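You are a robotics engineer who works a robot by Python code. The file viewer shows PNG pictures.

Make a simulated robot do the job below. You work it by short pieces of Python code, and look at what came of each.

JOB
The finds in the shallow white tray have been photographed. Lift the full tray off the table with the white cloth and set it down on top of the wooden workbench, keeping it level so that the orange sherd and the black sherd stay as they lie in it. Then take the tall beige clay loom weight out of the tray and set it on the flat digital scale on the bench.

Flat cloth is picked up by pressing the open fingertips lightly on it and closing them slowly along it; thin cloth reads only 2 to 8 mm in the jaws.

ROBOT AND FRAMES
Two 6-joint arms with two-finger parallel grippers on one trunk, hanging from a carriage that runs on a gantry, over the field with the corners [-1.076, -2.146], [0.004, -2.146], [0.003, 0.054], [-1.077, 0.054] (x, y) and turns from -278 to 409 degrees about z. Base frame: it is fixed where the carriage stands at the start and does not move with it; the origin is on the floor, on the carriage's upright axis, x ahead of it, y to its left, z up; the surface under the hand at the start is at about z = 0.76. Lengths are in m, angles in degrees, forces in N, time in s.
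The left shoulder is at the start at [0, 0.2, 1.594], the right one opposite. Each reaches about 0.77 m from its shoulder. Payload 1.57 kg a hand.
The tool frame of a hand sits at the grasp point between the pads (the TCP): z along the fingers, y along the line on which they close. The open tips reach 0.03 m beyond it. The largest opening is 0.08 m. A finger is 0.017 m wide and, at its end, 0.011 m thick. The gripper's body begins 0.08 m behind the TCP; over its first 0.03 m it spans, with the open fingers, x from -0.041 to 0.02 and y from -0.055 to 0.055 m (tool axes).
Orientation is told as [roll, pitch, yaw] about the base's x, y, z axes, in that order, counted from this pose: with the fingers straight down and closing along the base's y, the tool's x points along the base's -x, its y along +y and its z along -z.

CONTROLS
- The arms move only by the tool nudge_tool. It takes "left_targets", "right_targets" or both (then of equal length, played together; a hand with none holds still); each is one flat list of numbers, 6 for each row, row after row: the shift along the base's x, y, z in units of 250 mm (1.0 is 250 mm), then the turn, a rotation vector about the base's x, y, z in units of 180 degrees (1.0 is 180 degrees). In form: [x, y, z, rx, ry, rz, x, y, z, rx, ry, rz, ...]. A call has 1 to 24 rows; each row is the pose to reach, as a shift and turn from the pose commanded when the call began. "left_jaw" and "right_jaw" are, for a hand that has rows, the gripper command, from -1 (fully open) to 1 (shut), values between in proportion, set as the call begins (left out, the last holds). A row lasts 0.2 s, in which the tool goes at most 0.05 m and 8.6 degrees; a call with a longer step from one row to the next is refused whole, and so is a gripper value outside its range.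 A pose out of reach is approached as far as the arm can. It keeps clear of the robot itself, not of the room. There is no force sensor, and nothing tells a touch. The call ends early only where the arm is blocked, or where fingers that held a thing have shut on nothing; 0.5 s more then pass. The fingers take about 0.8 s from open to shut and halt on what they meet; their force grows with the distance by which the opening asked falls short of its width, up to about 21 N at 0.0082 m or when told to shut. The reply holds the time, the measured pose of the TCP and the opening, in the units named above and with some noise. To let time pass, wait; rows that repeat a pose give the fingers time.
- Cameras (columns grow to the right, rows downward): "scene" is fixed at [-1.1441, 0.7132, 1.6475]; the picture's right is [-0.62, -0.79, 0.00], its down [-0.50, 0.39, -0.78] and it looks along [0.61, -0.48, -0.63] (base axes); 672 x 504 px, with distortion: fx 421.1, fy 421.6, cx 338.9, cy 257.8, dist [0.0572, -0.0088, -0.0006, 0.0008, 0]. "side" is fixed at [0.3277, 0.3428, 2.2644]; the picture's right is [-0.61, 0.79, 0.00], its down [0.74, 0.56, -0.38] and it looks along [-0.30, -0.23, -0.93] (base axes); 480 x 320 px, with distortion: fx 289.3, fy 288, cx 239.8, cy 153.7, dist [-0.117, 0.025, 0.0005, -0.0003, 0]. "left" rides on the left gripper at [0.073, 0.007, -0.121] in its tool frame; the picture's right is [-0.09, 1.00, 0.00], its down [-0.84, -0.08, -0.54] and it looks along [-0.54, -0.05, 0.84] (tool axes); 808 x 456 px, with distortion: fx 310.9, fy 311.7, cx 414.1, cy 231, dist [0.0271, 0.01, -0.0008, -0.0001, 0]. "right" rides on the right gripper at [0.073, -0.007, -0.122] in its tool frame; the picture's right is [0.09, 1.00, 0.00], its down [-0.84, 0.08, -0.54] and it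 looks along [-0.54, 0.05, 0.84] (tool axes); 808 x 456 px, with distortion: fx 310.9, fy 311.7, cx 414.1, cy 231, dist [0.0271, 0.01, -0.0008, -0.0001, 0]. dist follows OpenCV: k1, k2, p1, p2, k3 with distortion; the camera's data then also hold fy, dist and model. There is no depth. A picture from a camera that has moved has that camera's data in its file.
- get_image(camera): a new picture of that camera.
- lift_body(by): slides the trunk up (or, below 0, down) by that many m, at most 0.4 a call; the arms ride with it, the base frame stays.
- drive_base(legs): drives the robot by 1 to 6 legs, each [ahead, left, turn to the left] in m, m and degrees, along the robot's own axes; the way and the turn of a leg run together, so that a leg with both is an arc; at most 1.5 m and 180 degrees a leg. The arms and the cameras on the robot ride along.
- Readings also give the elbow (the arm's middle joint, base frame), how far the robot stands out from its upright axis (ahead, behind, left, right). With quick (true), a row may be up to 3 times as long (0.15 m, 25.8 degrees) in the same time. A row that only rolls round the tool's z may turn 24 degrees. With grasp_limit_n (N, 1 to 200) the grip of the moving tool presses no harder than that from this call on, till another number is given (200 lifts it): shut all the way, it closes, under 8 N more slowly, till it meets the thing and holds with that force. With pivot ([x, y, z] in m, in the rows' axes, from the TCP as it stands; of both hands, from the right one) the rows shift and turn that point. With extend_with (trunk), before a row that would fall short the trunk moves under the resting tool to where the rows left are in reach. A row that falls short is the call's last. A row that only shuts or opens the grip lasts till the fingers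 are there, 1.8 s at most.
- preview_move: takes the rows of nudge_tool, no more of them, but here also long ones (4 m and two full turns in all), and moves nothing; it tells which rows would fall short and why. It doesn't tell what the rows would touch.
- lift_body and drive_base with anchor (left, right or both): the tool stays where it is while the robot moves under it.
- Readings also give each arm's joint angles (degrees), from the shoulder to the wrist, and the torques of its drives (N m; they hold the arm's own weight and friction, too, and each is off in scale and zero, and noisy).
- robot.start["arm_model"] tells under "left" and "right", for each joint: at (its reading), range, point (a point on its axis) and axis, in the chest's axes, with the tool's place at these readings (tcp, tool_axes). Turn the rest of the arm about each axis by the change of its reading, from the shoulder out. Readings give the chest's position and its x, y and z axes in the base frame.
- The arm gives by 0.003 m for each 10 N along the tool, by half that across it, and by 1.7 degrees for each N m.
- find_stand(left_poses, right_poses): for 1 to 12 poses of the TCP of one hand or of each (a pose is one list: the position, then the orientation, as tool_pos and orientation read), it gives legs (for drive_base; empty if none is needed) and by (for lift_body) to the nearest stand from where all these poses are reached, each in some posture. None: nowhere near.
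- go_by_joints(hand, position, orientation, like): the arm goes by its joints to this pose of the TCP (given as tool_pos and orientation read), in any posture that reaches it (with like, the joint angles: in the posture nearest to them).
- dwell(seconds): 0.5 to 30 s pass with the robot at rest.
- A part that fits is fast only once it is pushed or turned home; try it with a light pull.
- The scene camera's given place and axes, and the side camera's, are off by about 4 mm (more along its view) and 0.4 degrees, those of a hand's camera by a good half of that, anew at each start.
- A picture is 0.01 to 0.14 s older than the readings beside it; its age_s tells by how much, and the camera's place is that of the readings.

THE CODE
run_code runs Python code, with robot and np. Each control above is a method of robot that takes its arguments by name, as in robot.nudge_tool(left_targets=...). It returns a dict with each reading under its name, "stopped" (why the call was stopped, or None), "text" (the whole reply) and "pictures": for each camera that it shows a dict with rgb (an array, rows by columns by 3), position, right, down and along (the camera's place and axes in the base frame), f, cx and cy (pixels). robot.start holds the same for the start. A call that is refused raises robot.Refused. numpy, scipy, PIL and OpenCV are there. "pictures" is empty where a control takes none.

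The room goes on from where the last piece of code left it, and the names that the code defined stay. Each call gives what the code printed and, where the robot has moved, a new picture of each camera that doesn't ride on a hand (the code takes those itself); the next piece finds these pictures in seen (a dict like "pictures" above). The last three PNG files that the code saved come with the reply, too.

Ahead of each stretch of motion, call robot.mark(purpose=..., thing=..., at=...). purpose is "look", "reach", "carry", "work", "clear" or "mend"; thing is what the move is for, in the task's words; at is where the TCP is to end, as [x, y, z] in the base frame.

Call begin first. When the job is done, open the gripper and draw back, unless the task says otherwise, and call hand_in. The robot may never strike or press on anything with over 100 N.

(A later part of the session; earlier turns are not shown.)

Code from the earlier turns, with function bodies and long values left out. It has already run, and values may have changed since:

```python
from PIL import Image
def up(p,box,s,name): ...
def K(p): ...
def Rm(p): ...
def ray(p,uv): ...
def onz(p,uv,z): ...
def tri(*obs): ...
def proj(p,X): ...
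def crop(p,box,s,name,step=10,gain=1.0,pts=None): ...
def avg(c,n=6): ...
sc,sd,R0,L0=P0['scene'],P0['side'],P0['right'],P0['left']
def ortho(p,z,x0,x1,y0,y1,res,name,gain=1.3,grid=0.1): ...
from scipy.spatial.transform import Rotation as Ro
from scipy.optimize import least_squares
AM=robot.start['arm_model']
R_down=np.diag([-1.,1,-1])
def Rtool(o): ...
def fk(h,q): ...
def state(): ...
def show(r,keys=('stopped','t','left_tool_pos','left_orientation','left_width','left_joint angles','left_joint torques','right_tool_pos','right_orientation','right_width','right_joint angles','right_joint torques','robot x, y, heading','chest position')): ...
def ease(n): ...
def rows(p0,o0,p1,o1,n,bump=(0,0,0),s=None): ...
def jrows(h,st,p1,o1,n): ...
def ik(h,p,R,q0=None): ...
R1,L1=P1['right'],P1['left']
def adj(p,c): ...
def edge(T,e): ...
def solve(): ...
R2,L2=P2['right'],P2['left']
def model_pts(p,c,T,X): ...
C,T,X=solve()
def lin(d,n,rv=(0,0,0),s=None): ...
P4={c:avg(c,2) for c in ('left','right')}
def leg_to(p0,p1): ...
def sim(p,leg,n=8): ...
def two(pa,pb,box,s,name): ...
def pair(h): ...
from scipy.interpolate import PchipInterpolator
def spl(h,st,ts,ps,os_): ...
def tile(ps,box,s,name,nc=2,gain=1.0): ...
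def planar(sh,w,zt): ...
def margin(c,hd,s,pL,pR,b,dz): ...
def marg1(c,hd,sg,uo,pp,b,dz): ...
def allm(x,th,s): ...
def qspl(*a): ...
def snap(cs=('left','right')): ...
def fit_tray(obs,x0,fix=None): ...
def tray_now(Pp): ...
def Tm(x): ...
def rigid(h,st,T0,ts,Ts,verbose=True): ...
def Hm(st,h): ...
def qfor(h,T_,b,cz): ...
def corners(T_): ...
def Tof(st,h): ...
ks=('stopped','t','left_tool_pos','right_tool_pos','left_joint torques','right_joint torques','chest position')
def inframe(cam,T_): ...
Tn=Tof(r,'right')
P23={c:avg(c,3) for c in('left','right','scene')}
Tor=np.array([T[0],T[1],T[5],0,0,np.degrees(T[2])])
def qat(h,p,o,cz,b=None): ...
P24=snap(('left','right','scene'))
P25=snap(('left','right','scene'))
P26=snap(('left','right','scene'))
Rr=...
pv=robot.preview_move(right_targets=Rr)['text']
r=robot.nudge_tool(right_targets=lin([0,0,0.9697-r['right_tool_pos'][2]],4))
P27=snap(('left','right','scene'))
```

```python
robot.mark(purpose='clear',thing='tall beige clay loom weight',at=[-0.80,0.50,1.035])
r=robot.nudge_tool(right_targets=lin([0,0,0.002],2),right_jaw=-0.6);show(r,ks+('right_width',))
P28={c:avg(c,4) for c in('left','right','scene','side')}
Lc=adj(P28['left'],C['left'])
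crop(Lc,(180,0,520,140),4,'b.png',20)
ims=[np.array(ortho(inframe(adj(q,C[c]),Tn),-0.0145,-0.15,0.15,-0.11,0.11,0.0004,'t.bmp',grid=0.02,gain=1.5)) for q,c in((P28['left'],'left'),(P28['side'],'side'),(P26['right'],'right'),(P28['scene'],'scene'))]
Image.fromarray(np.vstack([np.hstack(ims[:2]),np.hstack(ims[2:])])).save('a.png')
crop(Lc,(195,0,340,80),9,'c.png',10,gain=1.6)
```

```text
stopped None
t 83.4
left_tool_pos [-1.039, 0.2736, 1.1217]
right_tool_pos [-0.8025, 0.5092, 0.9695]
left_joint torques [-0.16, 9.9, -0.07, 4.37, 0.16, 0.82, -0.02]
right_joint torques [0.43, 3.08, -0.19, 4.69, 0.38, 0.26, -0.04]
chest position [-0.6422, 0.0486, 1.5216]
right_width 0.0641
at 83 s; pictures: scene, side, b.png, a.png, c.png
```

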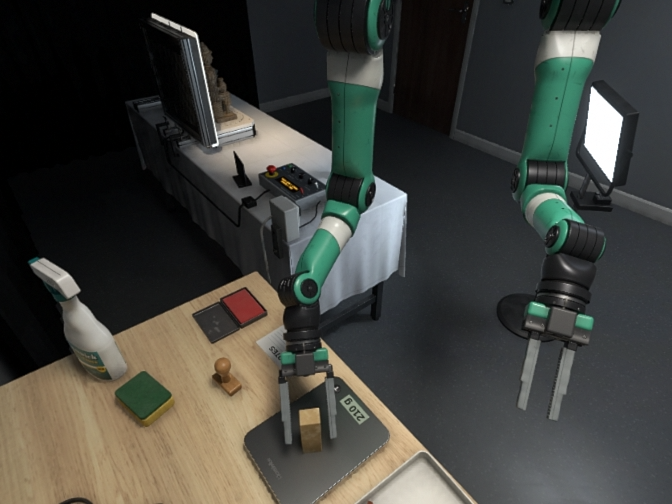

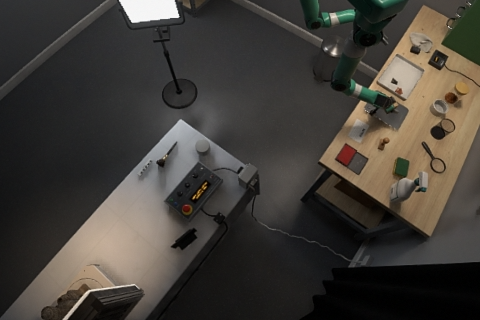

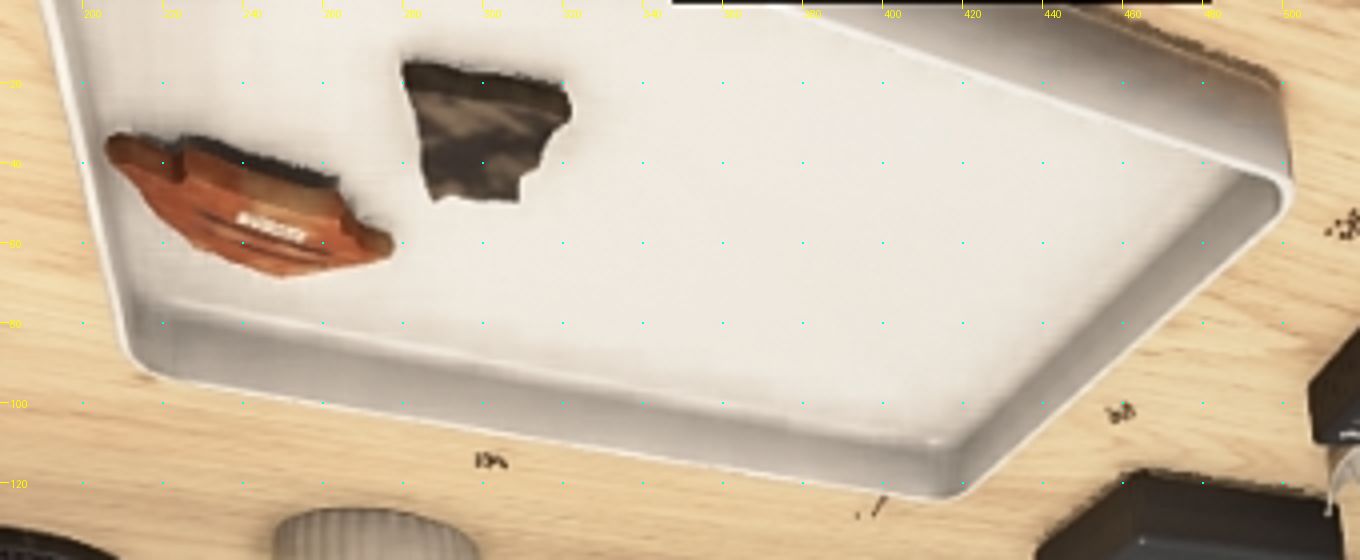

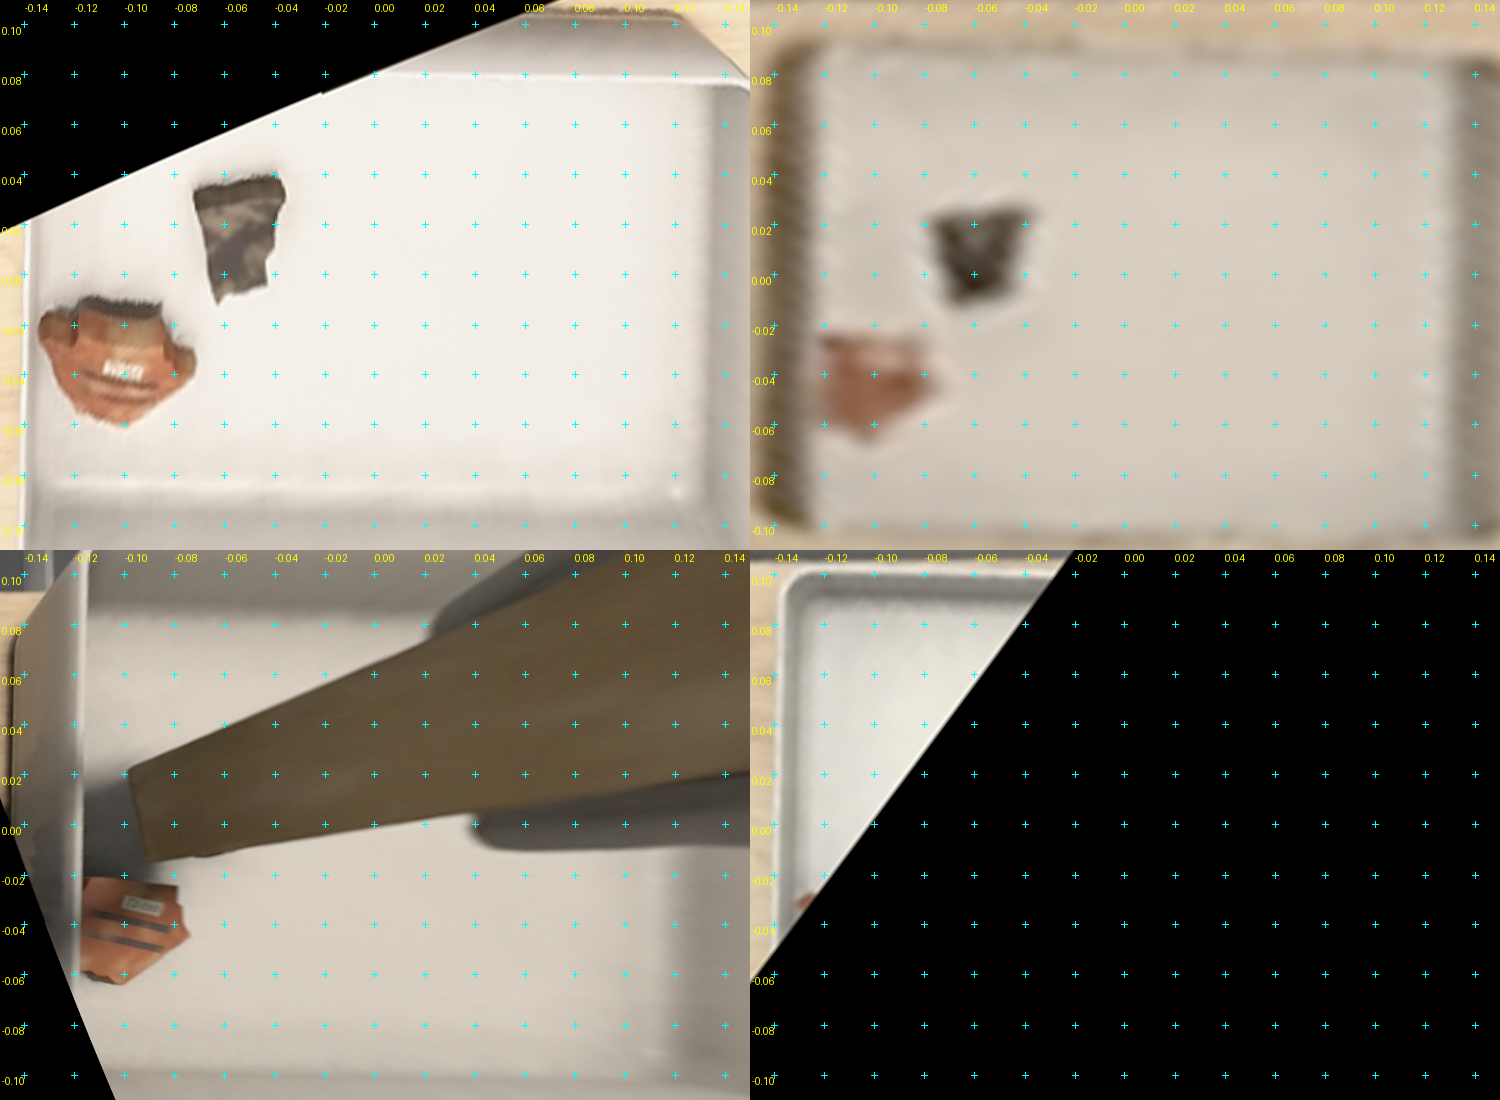

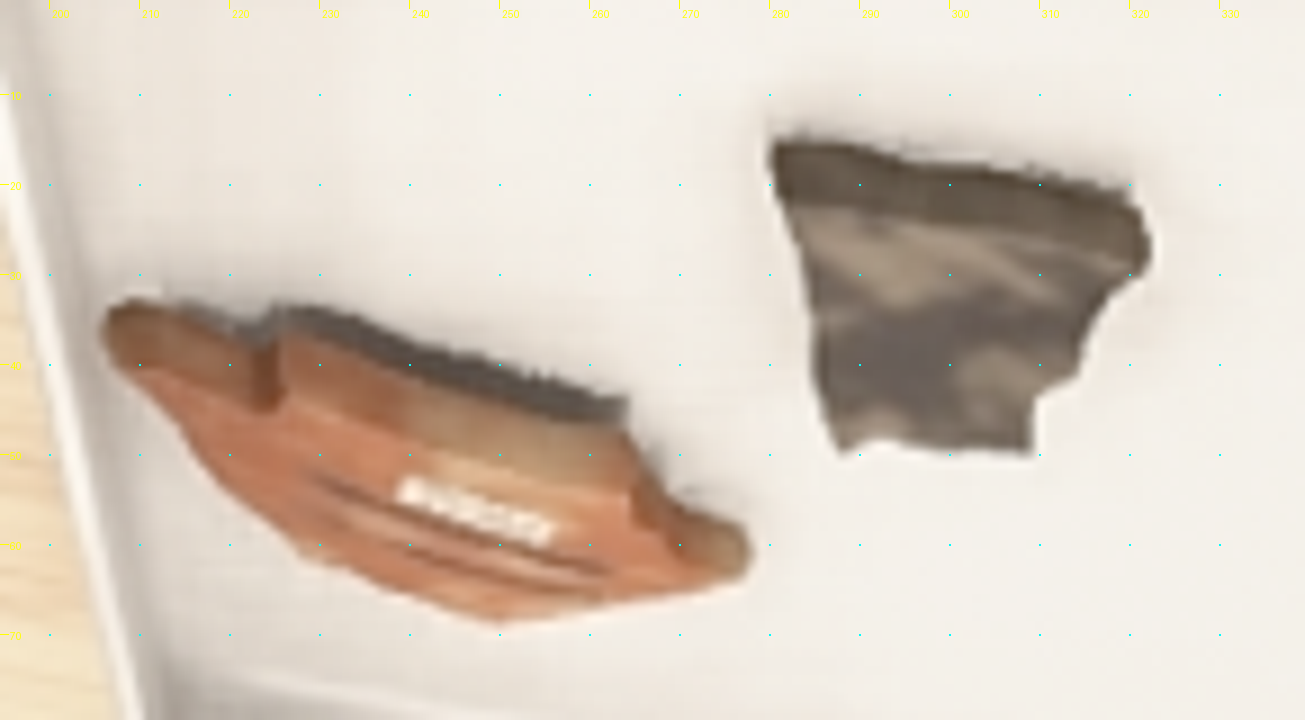

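```python
def Hpose(p,lean,az,roll=0):
    M=np.eye(4);M[:3,:3]=Rtool([0,-lean,az])@Ro.from_euler('z',roll,degrees=True).as_matrix();M[:3,3]=p;return M
def ori(M): return [float(v) for v in Ro.from_matrix(M[:3,:3]@R_down.T).as_euler('xyz',degrees=True)]
def ikf(h,M,seeds):
    lo=np.array([a for a,b in AM[h]['range']])-[0,0,1,0,0,0,0];hi=np.array([b for a,b in AM[h]['range']])+[0,0,1,0,0,0,0];lo[3]=15;lo[5]=3;best=None
    for q0 in seeds:
        def f(q):
            a,b=fk(h,q);return np.r_[a-M[:3,3],0.2*Ro.from_matrix(b@M[:3,:3].T).as_rotvec(),q[2]*1e-3]
        s=least_squares(f,np.clip(q0,lo+.1,hi-.1),bounds=(lo,hi),xtol=1e-12,ftol=1e-12,gtol=1e-12)
        if best is None or s.cost<best.cost:best=s
        if best.cost<1e-9:break
    return best.x.round(0),round(float(np.linalg.norm(best.fun)),4)
SE=[[20,10,0,60,a,60,b] for a in(100,-100) for b in(90,-90)]
keys={'hover':Hpose([-1.06,0.447,1.06],57,10,180),'pick':Hpose([-1.045,0.45,0.928],57,10,180),'roll':Hpose([-1.10,0.44,0.99],54,25,90),'roll2':Hpose([-1.10,0.44,0.99],54,25,-90),'place':Hpose([-1.165,0.42,0.93],52,43,0),'or1':Hpose([-0.987,0.508,0.933],38,-14,0),'or2':Hpose([-1.014,0.486,0.933],38,-1,0)}
for b in([-1.068,0.04,60],[-1.068,0.04,70]):
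  for cz in(1.44,1.47):
    print(b,cz)
    for k,M in keys.items():print('  ',k,*ikf('left',np.linalg.inv(Tm([b[0],b[1],cz,0,0,b[2]]))@M,SE))
```

```text
[-1.068, 0.04, 60] 1.44
   hover [  31.    1.   -0.  107. -124.   93.  -69.] 0.0
   pick [  28.    5.   -0.   71. -121.   72.  -96.] 0.0
   roll [  36.   -9.    0.  104. -128.   78.   15.] 0.0
   roll2 [  36.   -9.    0.  104. -128.   78. -165.] 0.0
   place [  49.  -17.    0.   98. -128.   65.   97.] 0.0
   or1 [  13.   36.    0.   35. -140.   74.   80.] 0.0
   or2 [  16.   19.    0.   67. -142.   78.   97.] 0.0
[-1.068, 0.04, 60] 1.47
   hover [  31.    1.   -0.  101. -124.   89.  -75.] 0.0
   pick [  28.    8.    0.   59. -118.   68. -104.] 0.0
   roll [  36.   -8.    0.   96. -127.   73.    9.] 0.0
   roll2 [  36.   -8.    0.   96. -127.   73. -171.] 0.0
   place [  49.  -15.   -0.   88. -125.   61.   91.] 0.0
   or1 [  13.   43.    0.   15. -137.   62.   71.] 0.0074
   or2 [  16.   21.   -0.   55. -141.   71.   92.] 0.0
[-1.068, 0.04, 70] 1.44
   hover [  18.    7.   -0.  100. -125.   90.  -69.] 0.0
   pick [  15.   12.    0.   61. -120.   69.  -97.] 0.0
   roll [  22.   -3.    0.   98. -129.   75.   18.] 0.0
   roll2 [  22.   -3.    0.   98. -129.   75. -162.] 0.0
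   place [  32.  -12.   -0.   94. -129.   60.  103.] 0.0
   or1 [   2.   47.    0.   15. -138.   64.   75.] 0.0134
   or2 [   5.   27.   -0.   52. -141.   73.   95.] 0.0
[-1.068, 0.04, 70] 1.47
   hover [  18.    7.   -0.   94. -125.   86.  -75.] 0.0
   pick [  15.   16.    0.   46. -115.   64. -107.] 0.0
   roll [  22.   -2.    0.   90. -128.   70.   12.] 0.0
   roll2 [  22.   -2.    0.   90. -128.   70. -168.] 0.0
   place [  32.  -10.    0.   84. -125.   56.   96.] 0.0
   or1 [   2.   44.   -0.   15. -138.   59.   73.] 0.0269
   or2 [   5.   32.   -0.   35. -138.   64.   86.] 0.0
at 83 s; pictures: none, as the robot has not moved
```

```python
robot.mark(purpose='clear',thing='tall beige clay loom weight',at=[-0.775,0.485,1.04])
Rr=spl('right',r,[3,6],[[-0.785,0.499,1.005],[-0.775,0.488,1.04]],[[0,-50,148],[0,-53,143]])
pv=robot.preview_move(right_targets=Rr)['text'];print(pv)
assert 'every row is in reach' in pv
r=robot.nudge_tool(right_targets=Rr);show(r,ks)
assert r['stopped'] is None and r['right_tool_pos'][2]>1.035
robot.mark(purpose='mend',thing='black sherd',at=[-1.045,0.45,0.928])
l,d=leg_to(np.array([-0.6415,0.048,157.0]),np.array([-1.066,0.04,57.]));print(l)
r=robot.drive_base(legs=[l]);show(r)
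P29=snap(('left','right','scene'))
M=Hpose([-1.06,0.447,1.09],57,10,180)
try:
    r=robot.go_by_joints(hand='left',position=[float(v) for v in M[:3,3]],orientation=ori(M),like=[34,0,0,98,-124,86,-78]);show(r)
except robot.Refused as e: print('refused',e)
P30=snap(('left',));Image.fromarray(P30['left']['rgb']).save('h.png')
```

```text
right [-0.7989  0.5073  0.9761] tip [-0.8133  0.5159  0.9498] [ 41.45  -8.04  -0.    83.57  40.31 -39.95 -56.94]
right [-0.7914  0.5032  0.9906] tip [-0.8061  0.5121  0.9645] [ 42.81 -10.67   0.    89.12  39.7  -42.22 -55.83]
right [-0.785  0.499  1.005] tip [-0.7999  0.5083  0.9792] [ 43.88 -13.14  -0.    94.24  39.2  -43.95 -54.59]
right [-0.7805  0.4946  1.0193] tip [-0.7955  0.5046  0.9939] [ 43.83 -15.71  -0.    99.04  37.93 -43.94 -51.67]
right [-0.7766  0.4901  1.0335] tip [-0.7917  0.501   1.0085] [ 43.   -18.35   0.   103.6   35.84 -42.84 -47.45]
right [-0.775  0.488  1.04 ] tip [-0.79    0.4993  1.0152] [ 42.42 -19.55  -0.   105.59  34.6  -42.1  -45.17]
every row is in reach
stopped None
t 85.1
left_tool_pos [-1.039, 0.2736, 1.1218]
right_tool_pos [-0.7745, 0.4876, 1.0431]
left_joint torques [-0.13, 9.32, -0.12, 4.49, 0.12, 0.85, -0.02]
right_joint torques [0.04, 0.85, -0.19, 4.61, 0.4, 0.55, -0.06]
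chest position [-0.6421, 0.0485, 1.5218]
[0.13267076327434768, 0.4651173209008636, -100.0]
stopped None
t 89.7
left_tool_pos [-0.7764, 0.3946, 1.1214]
left_orientation [0.4, -52.0, 19.3]
left_width 0.0281
left_joint angles [-24.5, 14.4, 0.0, 89.6, 13.1, -53.5, -16.6]
left_joint torques [-0.05, 9.51, -0.03, 4.38, 0.13, 0.87, -0.01]
right_tool_pos [-0.6081, 0.0986, 1.0415]
right_orientation [0.0, -53.0, 43.7]
right_width 0.0641
right_joint angles [42.5, -19.7, 0.0, 106.3, 34.3, -42.5, -44.7]
right_joint torques [0.16, 1.37, -0.19, 4.88, 0.31, 0.45, -0.01]
robot x, y, heading [-1.0625, 0.0394, 57.7]
chest position [-1.0629, 0.0393, 1.5202]
stopped None
t 93.2
left_tool_pos [-1.0604, 0.4467, 1.0895]
left_orientation [0.1, 57.0, -169.7]
left_width 0.0281
left_joint angles [35.4, -0.3, 0.0, 96.9, -123.5, 87.7, -80.5]
left_joint torques [0.21, 5.26, -0.04, 3.79, 0.74, -0.06, -0.06]
right_tool_pos [-0.6082, 0.0988, 1.0415]
right_orientation [0.0, -53.0, 43.7]
right_width 0.0641
right_joint angles [42.5, -19.7, 0.0, 106.3, 34.3, -42.5, -44.7]
right_joint torques [0.16, 1.0, -0.21, 4.86, 0.35, 0.54, -0.01]
robot x, y, heading [-1.0626, 0.0394, 57.7]
chest position [-1.063, 0.0395, 1.5202]
at 93 s; pictures: scene, side, h.png
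```

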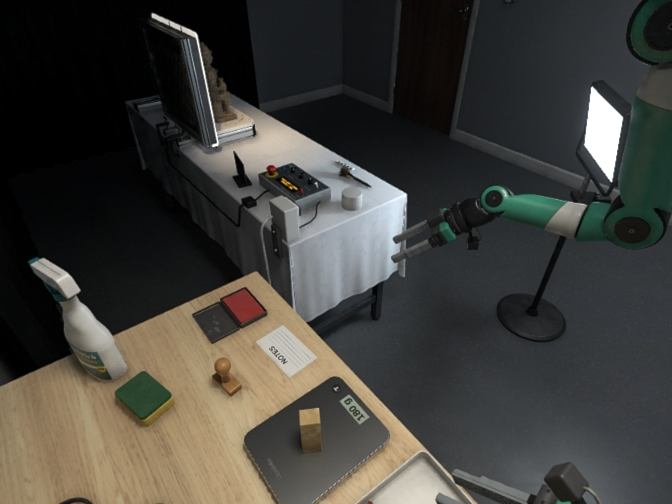

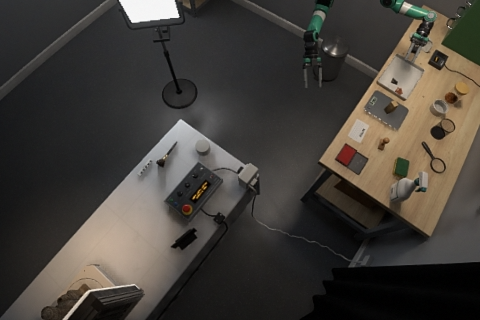

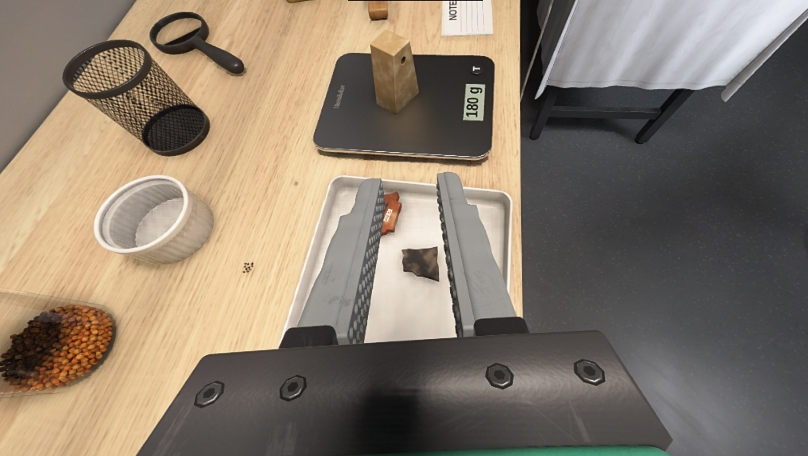

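```python
robot.mark(purpose='mend',thing='black sherd',at=[-1.045,0.45,0.928])
r=robot.lift_body(by=-0.085);P31=snap(('left',))
r=robot.nudge_tool(left_targets=lin([0.008,0.003,-0.045],4),left_jaw=-0.4);show(r)
P32={'left':avg('left',2)}
def orthoW(cams,z,box,res,name,gain=1.5,grid=0.01):
    ims=[np.array(ortho(c,z,*box,res,'t.bmp',grid=grid,gain=gain)) for c in cams]
    Image.fromarray(np.hstack(ims)).save(name)
c30,c31,c32,c28=[adj(q['left'],C['left']) for q in(P30,P31,P32,P28)]
orthoW([c31,c32],0.910,(-1.06,-0.93,0.41,0.54),0.00018,'a.png')
Image.fromarray(P32['left']['rgb']).save('h.png');crop(c32,(350,130,480,260),7,'b.png',10,gain=1.5)
```

```text
stopped None
t 96.1
left_tool_pos [-1.0509, 0.4508, 0.9597]
left_orientation [-0.1, 57.1, -170.0]
left_width 0.0557
left_joint angles [33.5, 1.1, 0.0, 84.3, -122.7, 80.0, -89.1]
left_joint torques [-0.61, 6.56, -0.09, 3.78, 0.7, -0.13, 0.04]
right_tool_pos [-0.6083, 0.0996, 0.9583]
right_orientation [0.0, -53.0, 43.7]
right_width 0.0641
right_joint angles [42.5, -19.7, 0.0, 106.4, 34.2, -42.6, -44.6]
right_joint torques [0.26, 1.39, -0.16, 4.74, 0.36, 0.51, -0.04]
robot x, y, heading [-1.0626, 0.0394, 57.7]
chest position [-1.0636, 0.0392, 1.4365]
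at 96 s; pictures: scene, side, a.png, h.png, b.png
```

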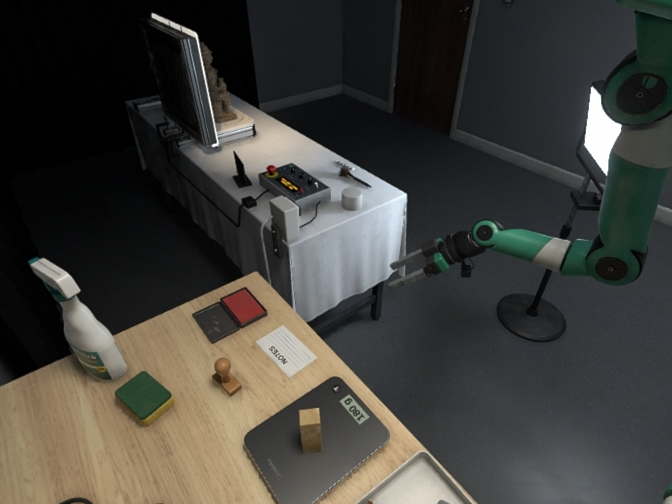

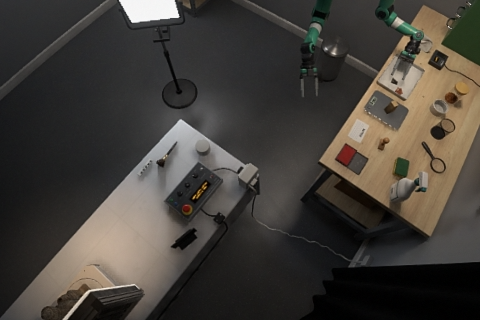

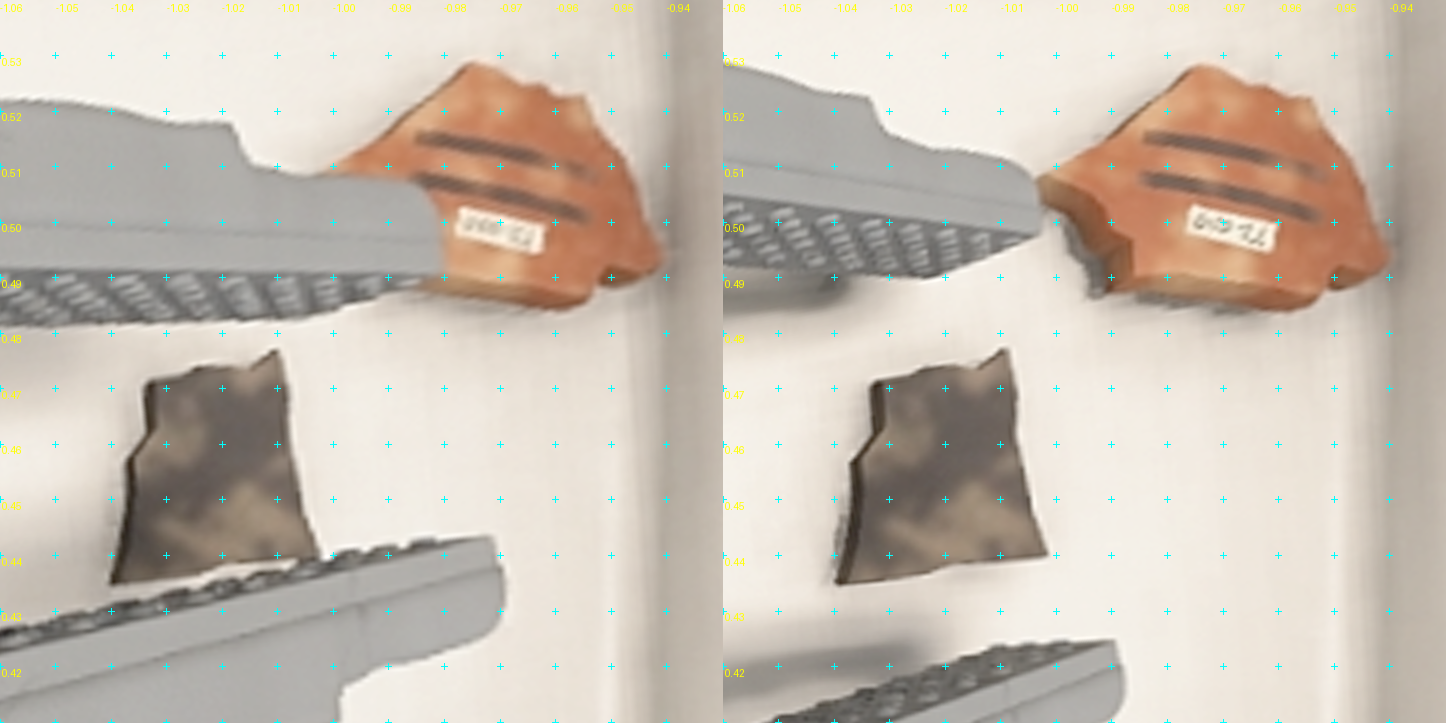

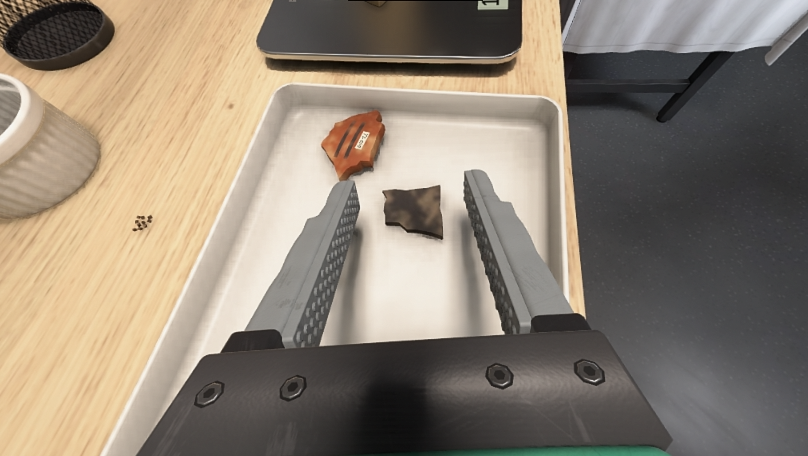

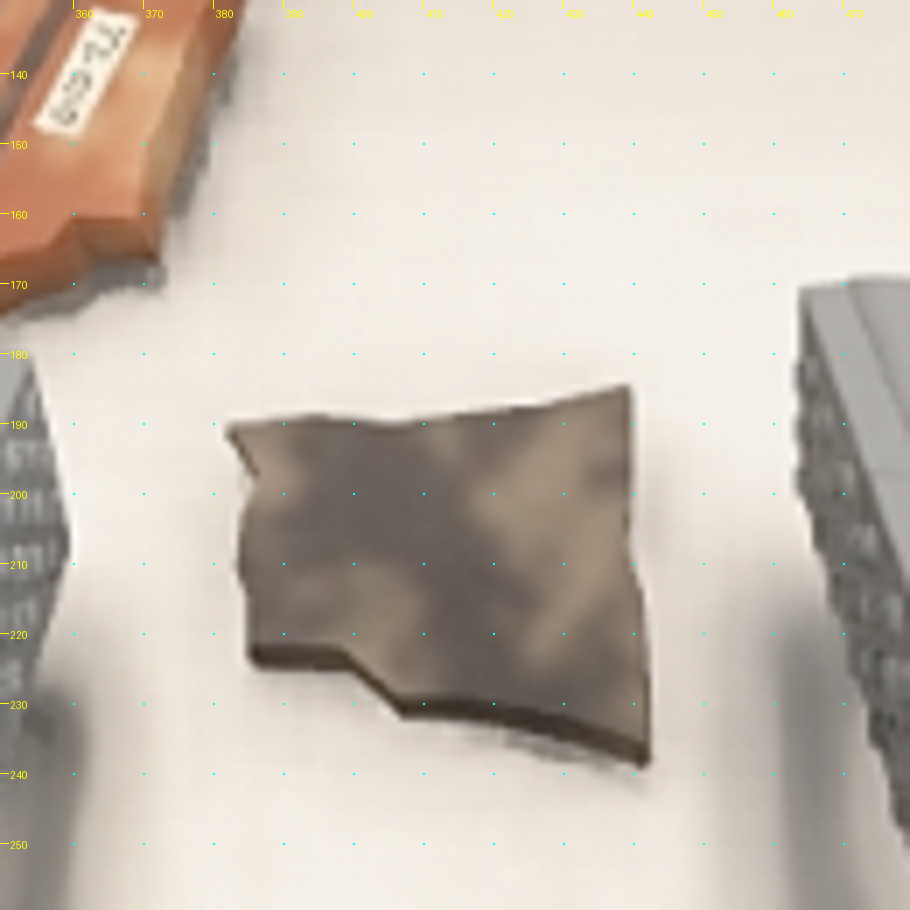

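```python
for n,a,b_ in(('A',(439.5,184.5),(281.5,22)),('B',(442.3,236.5),(321.5,29.5)),('C',(384.7,221.5),(309.3,50)),('D',(381.5,190.3),(288,50))):print(n,tri((c32,a),(c28,b_)))
print('lab',tri((c32,(361.7,139.7)),(c28,(247.7,56.3))))
obs=[(c28,(194,10),'near_in'),(c28,(209,80),'near_in'),(c28,(230,95.7),'r_out'),(c28,(400,122.7),'r_out'),(c28,(430,115.5),'far_out'),(c28,(490,62),'far_out'),(c28,(400,10.7),'l_mid'),(c28,(480,38),'l_mid')]
Tf=fit_tray(obs,Tn);Tf=fit_tray(obs,Tn,fix=0.9263)
Rt_=Rtool(r['left_orientation']);tp=np.array(r['left_tool_pos'])
for uv in((354,180),(463.5,170.5),(359.5,207),(463,199)):
    o,d=ray(c32,uv);o=Rt_.T@(o-tp);d=Rt_.T@d;print(uv,o+d*(0.03-o[2])/d[2],o)
orthoW([c32,c30],0.9263,(-1.24,-0.90,0.34,0.60),0.0005,'a.png',gain=1,grid=0.02)
crop(P23['left'],(270,180,330,240),12,'b.png',10)
crop(P24['left'],(100,170,330,330),5,'c.png',10,gain=1.5)
```

```text
A (array([-1.0043,  0.4396,  0.9139]), [0.0004, 0.0004])
B (array([-1.0396,  0.4348,  0.914 ]), [0.0002, 0.0002])
C (array([-1.0327,  0.4711,  0.9124]), [0.0002, 0.0002])
D (array([-1.012 ,  0.4762,  0.9144]), [0.0005, 0.0005])
lab (array([-0.9749,  0.496 ,  0.9176]), [0.0002, 0.0002])
pose [ -1.0757   0.4712   0.9268   0.0847  -0.0043 178.1893] res [ 0.1 -0.2 -0.  -0.2  0.3 -0.1  0.   0.1] sig [0.0015 0.0032 0.0021 0.6913 0.8565 1.1934]
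pose [ -1.0758   0.4718   0.9264   0.0004  -0.0017 178.1391] res [ 0.  -0.3  0.  -0.2  0.4  0.   0.   0.1  0.1  0.  -0. ] sig [0.0012 0.0017 0.0006 0.0987 0.0991 0.7862]
(354, 180) [ 0.007  -0.0271  0.03  ] [ 0.0707  0.0099 -0.1217]
(463.5, 170.5) [0.0072 0.0302 0.03  ] [ 0.0707  0.0099 -0.1217]
(359.5, 207) [-0.0091 -0.0272  0.03  ] [ 0.0707  0.0099 -0.1217]
(463, 199) [-0.0093  0.0299  0.03  ] [ 0.0707  0.0099 -0.1217]
at 96 s; pictures: a.png, b.png, c.png
```

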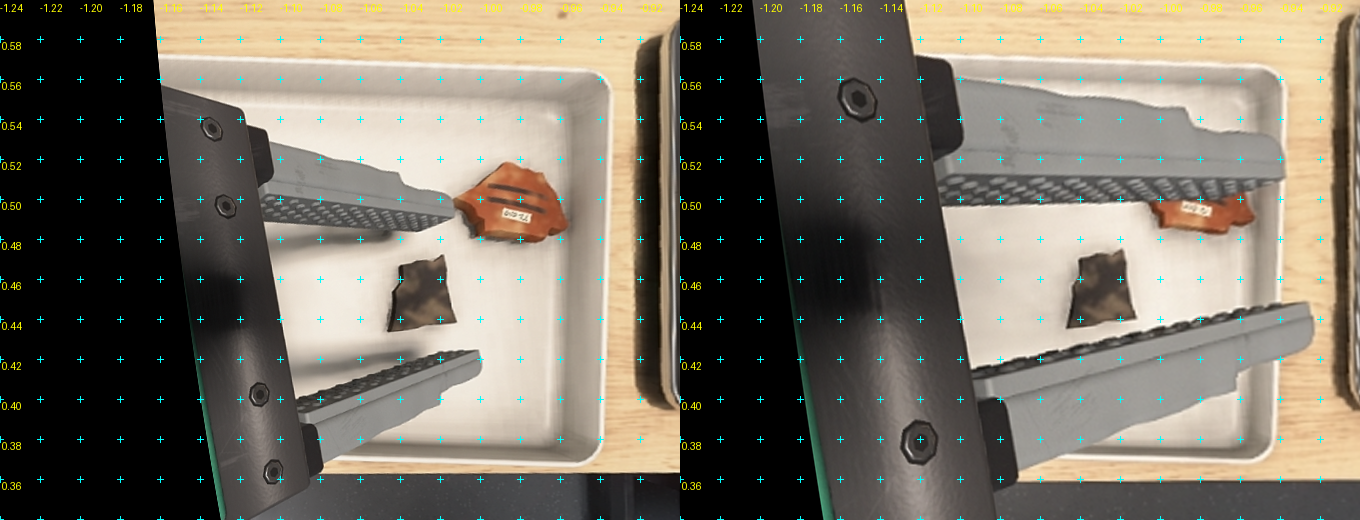

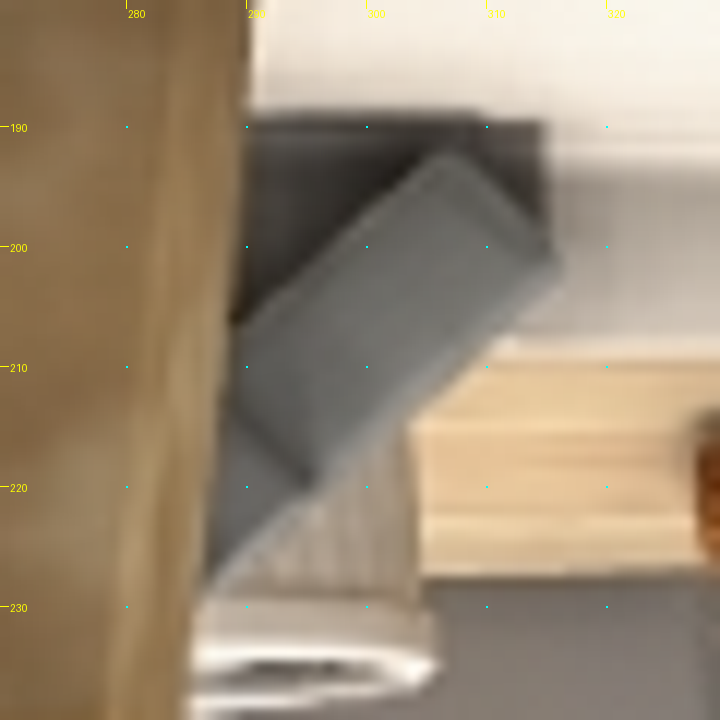

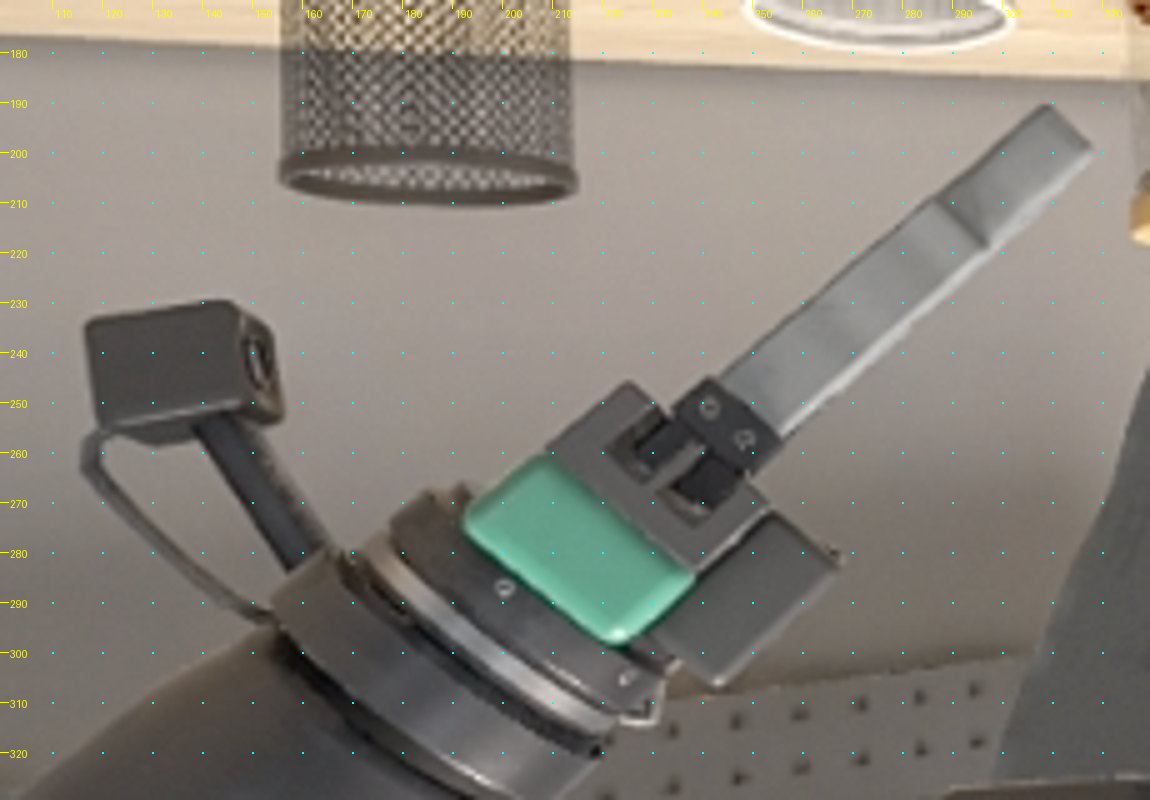

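```python
Tf=np.array([-1.076,0.471,0.9264,0,0,178.3])
def rowsM(M0,Ms):
    out=[]
    for M in Ms: out+=list((M[:3,3]-M0[:3,3])/.25)+list(Ro.from_matrix(M[:3,:3]@M0[:3,:3].T).as_rotvec()/np.pi)
    return [float(v) for v in out]
def fwd(az): return np.array([np.cos(np.radians(az)),np.sin(np.radians(az)),0])
pick=np.array([-1.023,0.4555,0.9285])-0.0205*fwd(10)+0.001*fwd(100)
robot.mark(purpose='mend',thing='black sherd',at=[float(v) for v in pick])
r=robot.nudge_tool(left_targets=lin(pick-np.array(r['left_tool_pos']),5));kl=('stopped','t','left_tool_pos','left_orientation','left_width','left_joint angles','left_joint torques');show(r,kl)
P33=snap(('left',))
if r['stopped'] is None:
    r=robot.nudge_tool(left_targets=[0]*6,left_jaw=1,grasp_limit_n=3.5);show(r,kl);rb=r
P34=snap(('left',))
tile([P33['left'],P34['left']],(330,130,500,270),4,'b.png',gain=1.4)
ims=[np.array(ortho(inframe(adj(q,C[c]),Tor),-0.0165,0.03,0.11,-0.005,0.065,0.00015,'t.bmp',grid=0.01,gain=1.8)) for q,c in((R1,'right'),(R0,'right'),(L2,'left'),(P4['left'],'left'))]
Image.fromarray(np.vstack([np.hstack(ims[:2]),np.hstack(ims[2:])])).save('a.png')
```

```text
stopped None
t 97.7
left_tool_pos [-1.0447, 0.4531, 0.9273]
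left_orientation [-0.2, 57.0, -170.1]
left_width 0.0557
left_joint angles [32.1, 3.5, 0.0, 73.6, -121.0, 74.3, -95.6]
left_joint torques [-0.42, 5.91, -0.04, 3.8, 0.68, 0.01, 0.04]
stopped None
t 99.4
left_tool_pos [-1.0447, 0.453, 0.9272]
left_orientation [-0.2, 57.0, -170.1]
left_width 0.0364
left_joint angles [32.0, 3.4, 0.0, 73.6, -121.1, 74.3, -95.6]
left_joint torques [-0.12, 6.42, -0.09, 3.56, 0.78, 0.09, 0.0]
at 99 s; pictures: scene, side, b.png, a.png
```

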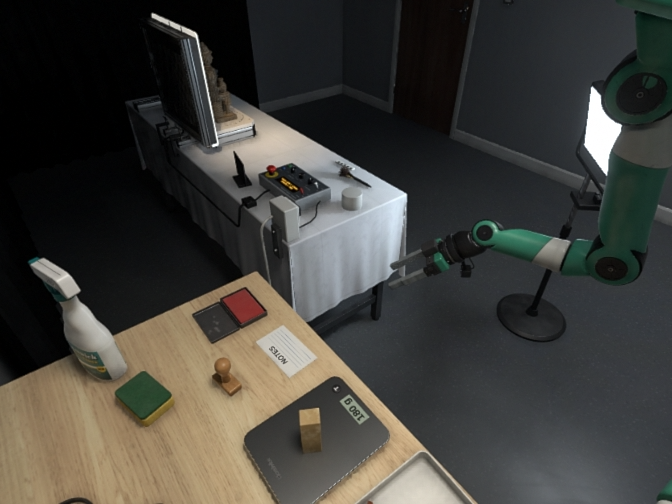

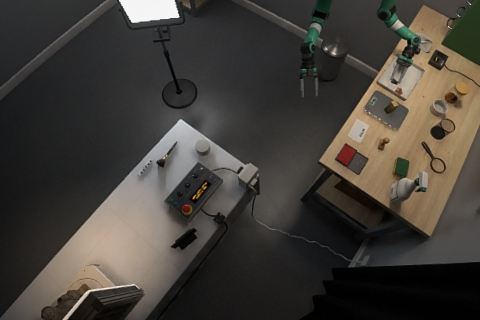

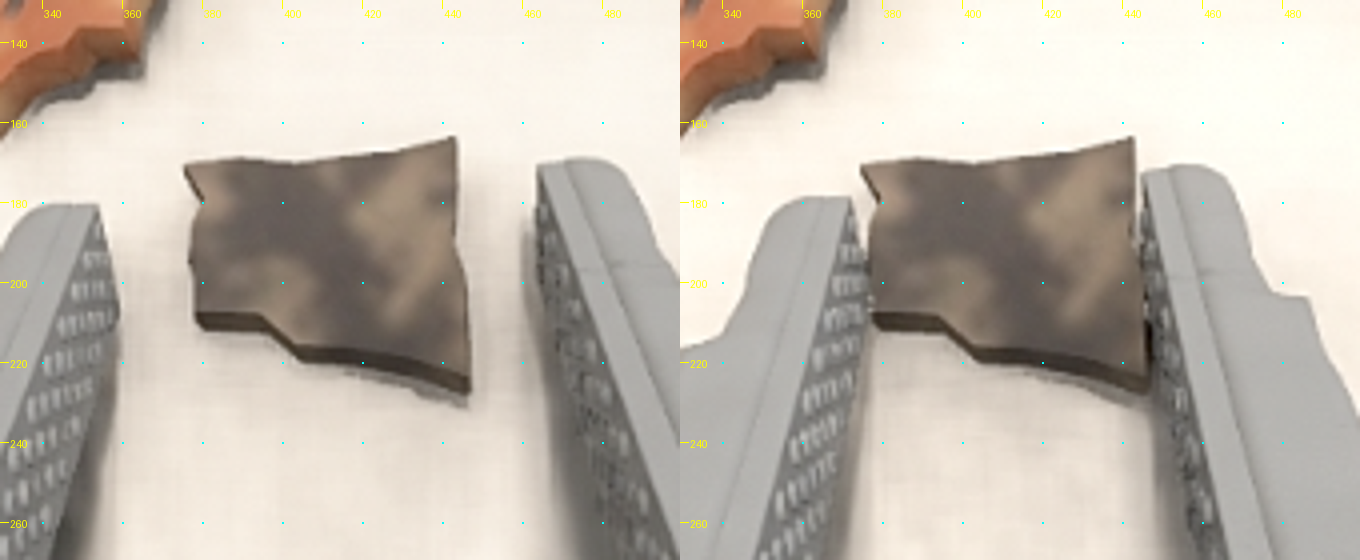

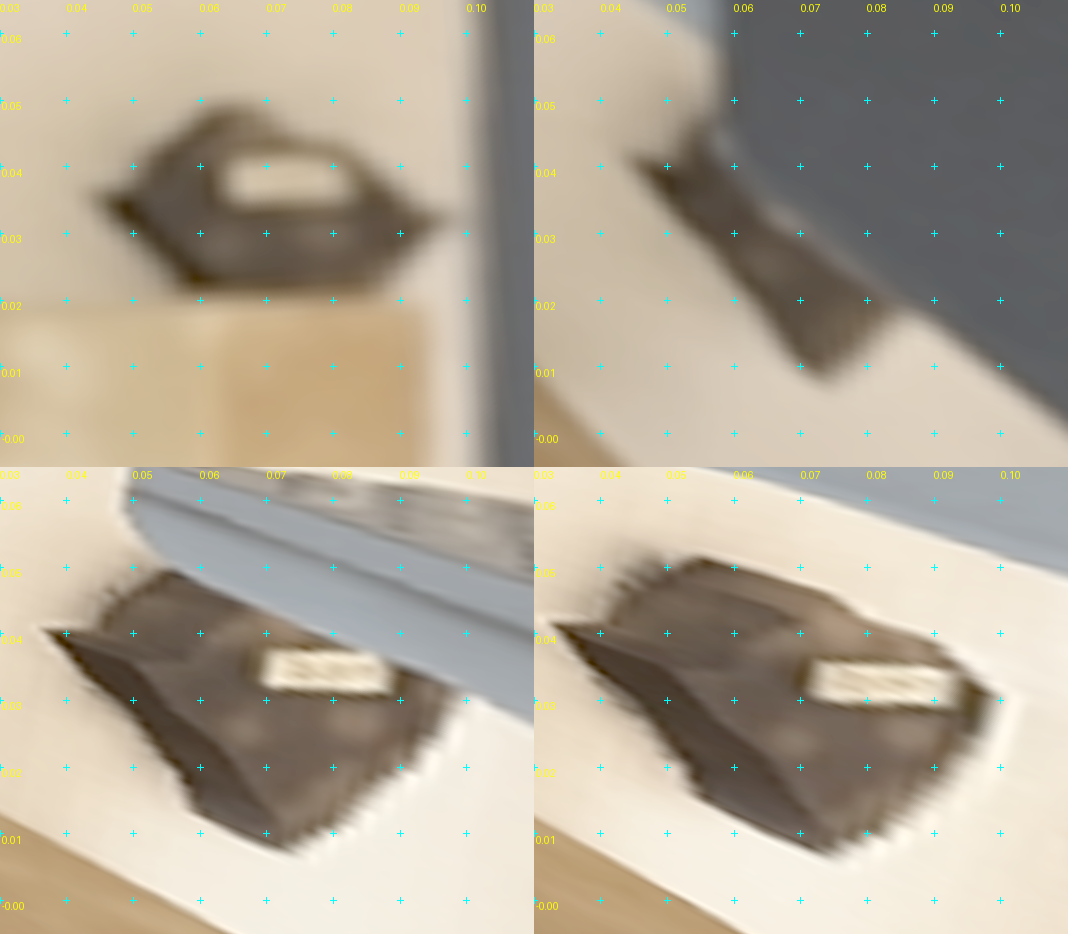

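```python
now=np.array([[-1.0043,0.4396],[-1.0396,0.4348],[-1.0327,0.4711],[-1.012,0.4762]])
org=np.array([(Tm(Tf)@[u_,v_,0,1])[:2] for u_,v_ in((0.073,0.008),(0.097,0.032),(0.064,0.049),(0.0465,0.035))])
Pt=np.array([-0.0045,0,0.025])   # pinch point in tool axes
M0=Hpose([-1.0447,0.453,0.9275],57,10,180);Pw=(M0@np.r_[Pt,1])[:3];print(Pw)
loc=(now-Pw[:2])@np.array([fwd(10)[:2],fwd(100)[:2]]).T*[1,-1];print(loc)
s=least_squares(lambda x:(x[:2]+loc@np.array([fwd(x[2])[:2],fwd(x[2]+90)[:2]])-org).ravel(),[-1.15,0.44,45],x_scale=[.01,.01,10],gtol=1e-14);print(s.x,s.fun)
PB,a2=s.x[:2],s.x[2]
def Hp(P,lean,az,roll=0):
    M=Hpose([0,0,0],lean,az,roll);M[:3,3]=np.array(P)-M[:3,:3]@Pt;return M
Mh=Hp(np.r_[PB,0.955]+0.012*fwd(a2),52,a2);print(Mh[:3,3])
def path(keys,ts):
    W=[np.array(k,float) for k in keys];return PchipInterpolator([-1,0]+list(ts)+[ts[-1]+1],[W[0]]+W+[W[-1]])(np.arange(1,ts[-1]+1))
Ms=[Hpose(k[:3],k[3],k[4],180) for k in path([np.r_[M0[:3,3],57,10],[-1.052,0.451,0.953,56,12],np.r_[Mh[:3,3],52,a2]],[3,10])]
Ms+=[Hpose(Mh[:3,3],52,a2,180-a) for a in(8,24,45,67.5,90,112.5,135,156,172,180)]
Lr=rowsM(M0,Ms)
pv=robot.preview_move(left_targets=Lr)['text'];print(pv)
assert 'every row is in reach' in pv
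robot.mark(purpose='mend',thing='black sherd',at=[float(PB[0]),float(PB[1]),0.935])
r=robot.nudge_tool(left_targets=Lr);show(r,kl)
P35=snap(('left',));Image.fromarray(P35['left']['rgb']).save('h.png')
tile([P34['left'],P35['left']],(330,130,500,270),4,'b.png',gain=1.4)
```

```text
[-1.0265  0.4562  0.9101]
[[ 0.0189  0.0202]
 [-0.0167  0.0188]
 [-0.0036 -0.0157]
 [ 0.0177 -0.0172]]
[-1.1491  0.4382 41.8799] [ 0.0008  0.0007 -0.0001 -0.0008  0.0002  0.0002 -0.0009 -0.0001]
[-1.1569  0.4312  0.9668]
left hand would fall short: row 19, 20 (row 19: joint 6 at its end (1 is at the shoulder); short by 0.001 m and 82.0 degrees; another posture of the arm reaches the last pose; with extend_with the robot looks for a place from which the rows are in reach)
Traceback (most recent call last):
  File "code56", line 18, in <module>
    assert 'every row is in reach' in pv
           ^^^^^^^^^^^^^^^^^^^^^^^^^^^^^
AssertionError
at 99 s; pictures: scene, side
```

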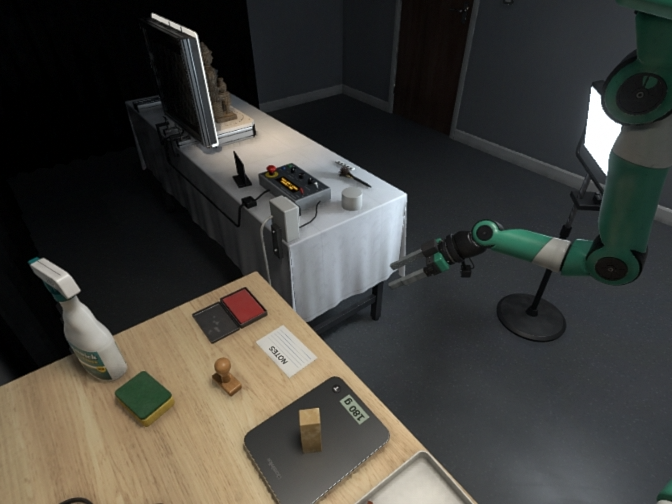

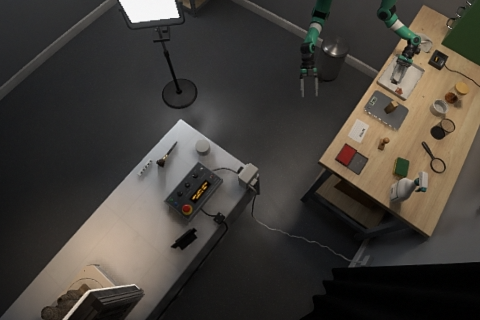

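```python
robot.mark(purpose='mend',thing='black sherd',at=[float(PB[0]),float(PB[1]),0.935])
Lr=rowsM(M0,Ms[:10]);pv=robot.preview_move(left_targets=Lr)['text'];print(pv);assert 'every row is in reach' in pv
r=robot.nudge_tool(left_targets=Lr);show(r,kl);assert r['left_width']>0.03 and r['stopped'] is None
zt_=Rtool(r['left_orientation'])[:,2]*0.5+Mh[:3,2]*0.5;zt_/=np.linalg.norm(zt_)
Lr=[float(v) for a in(8,24,45,67.5,90,112.5,135,156,172,179.8) for v in np.r_[0,0,0,-zt_*a/180]]
pv=robot.preview_move(left_targets=Lr)['text'];print(pv);assert 'every row is in reach' in pv
r=robot.nudge_tool(left_targets=Lr);show(r,kl)
P35=snap(('left',));Image.fromarray(P35['left']['rgb']).save('h.png')
tile([P34['left'],P35['left']],(330,130,500,270),4,'b.png',gain=1.4)
```

```text
every row is in reach
stopped None
t 101.9
left_tool_pos [-1.1562, 0.4305, 0.967]
left_orientation [0.2, 52.1, -137.8]
left_width 0.0362
left_joint angles [51.3, -17.6, 0.0, 108.0, -130.3, 72.4, -74.9]
left_joint torques [-0.53, 2.79, -0.06, 4.18, 0.63, -0.16, 0.03]
every row is in reach
stopped None
t 104.4
left_tool_pos [-1.1564, 0.4307, 0.9667]
left_orientation [0.3, -52.0, 41.5]
left_width 0.0362
left_joint angles [51.2, -17.5, 0.0, 108.0, -130.4, 72.3, 104.7]
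left_joint torques [0.17, 2.82, -0.11, 3.7, 0.76, -0.18, 0.0]
at 104 s; pictures: scene, side, h.png, b.png
```

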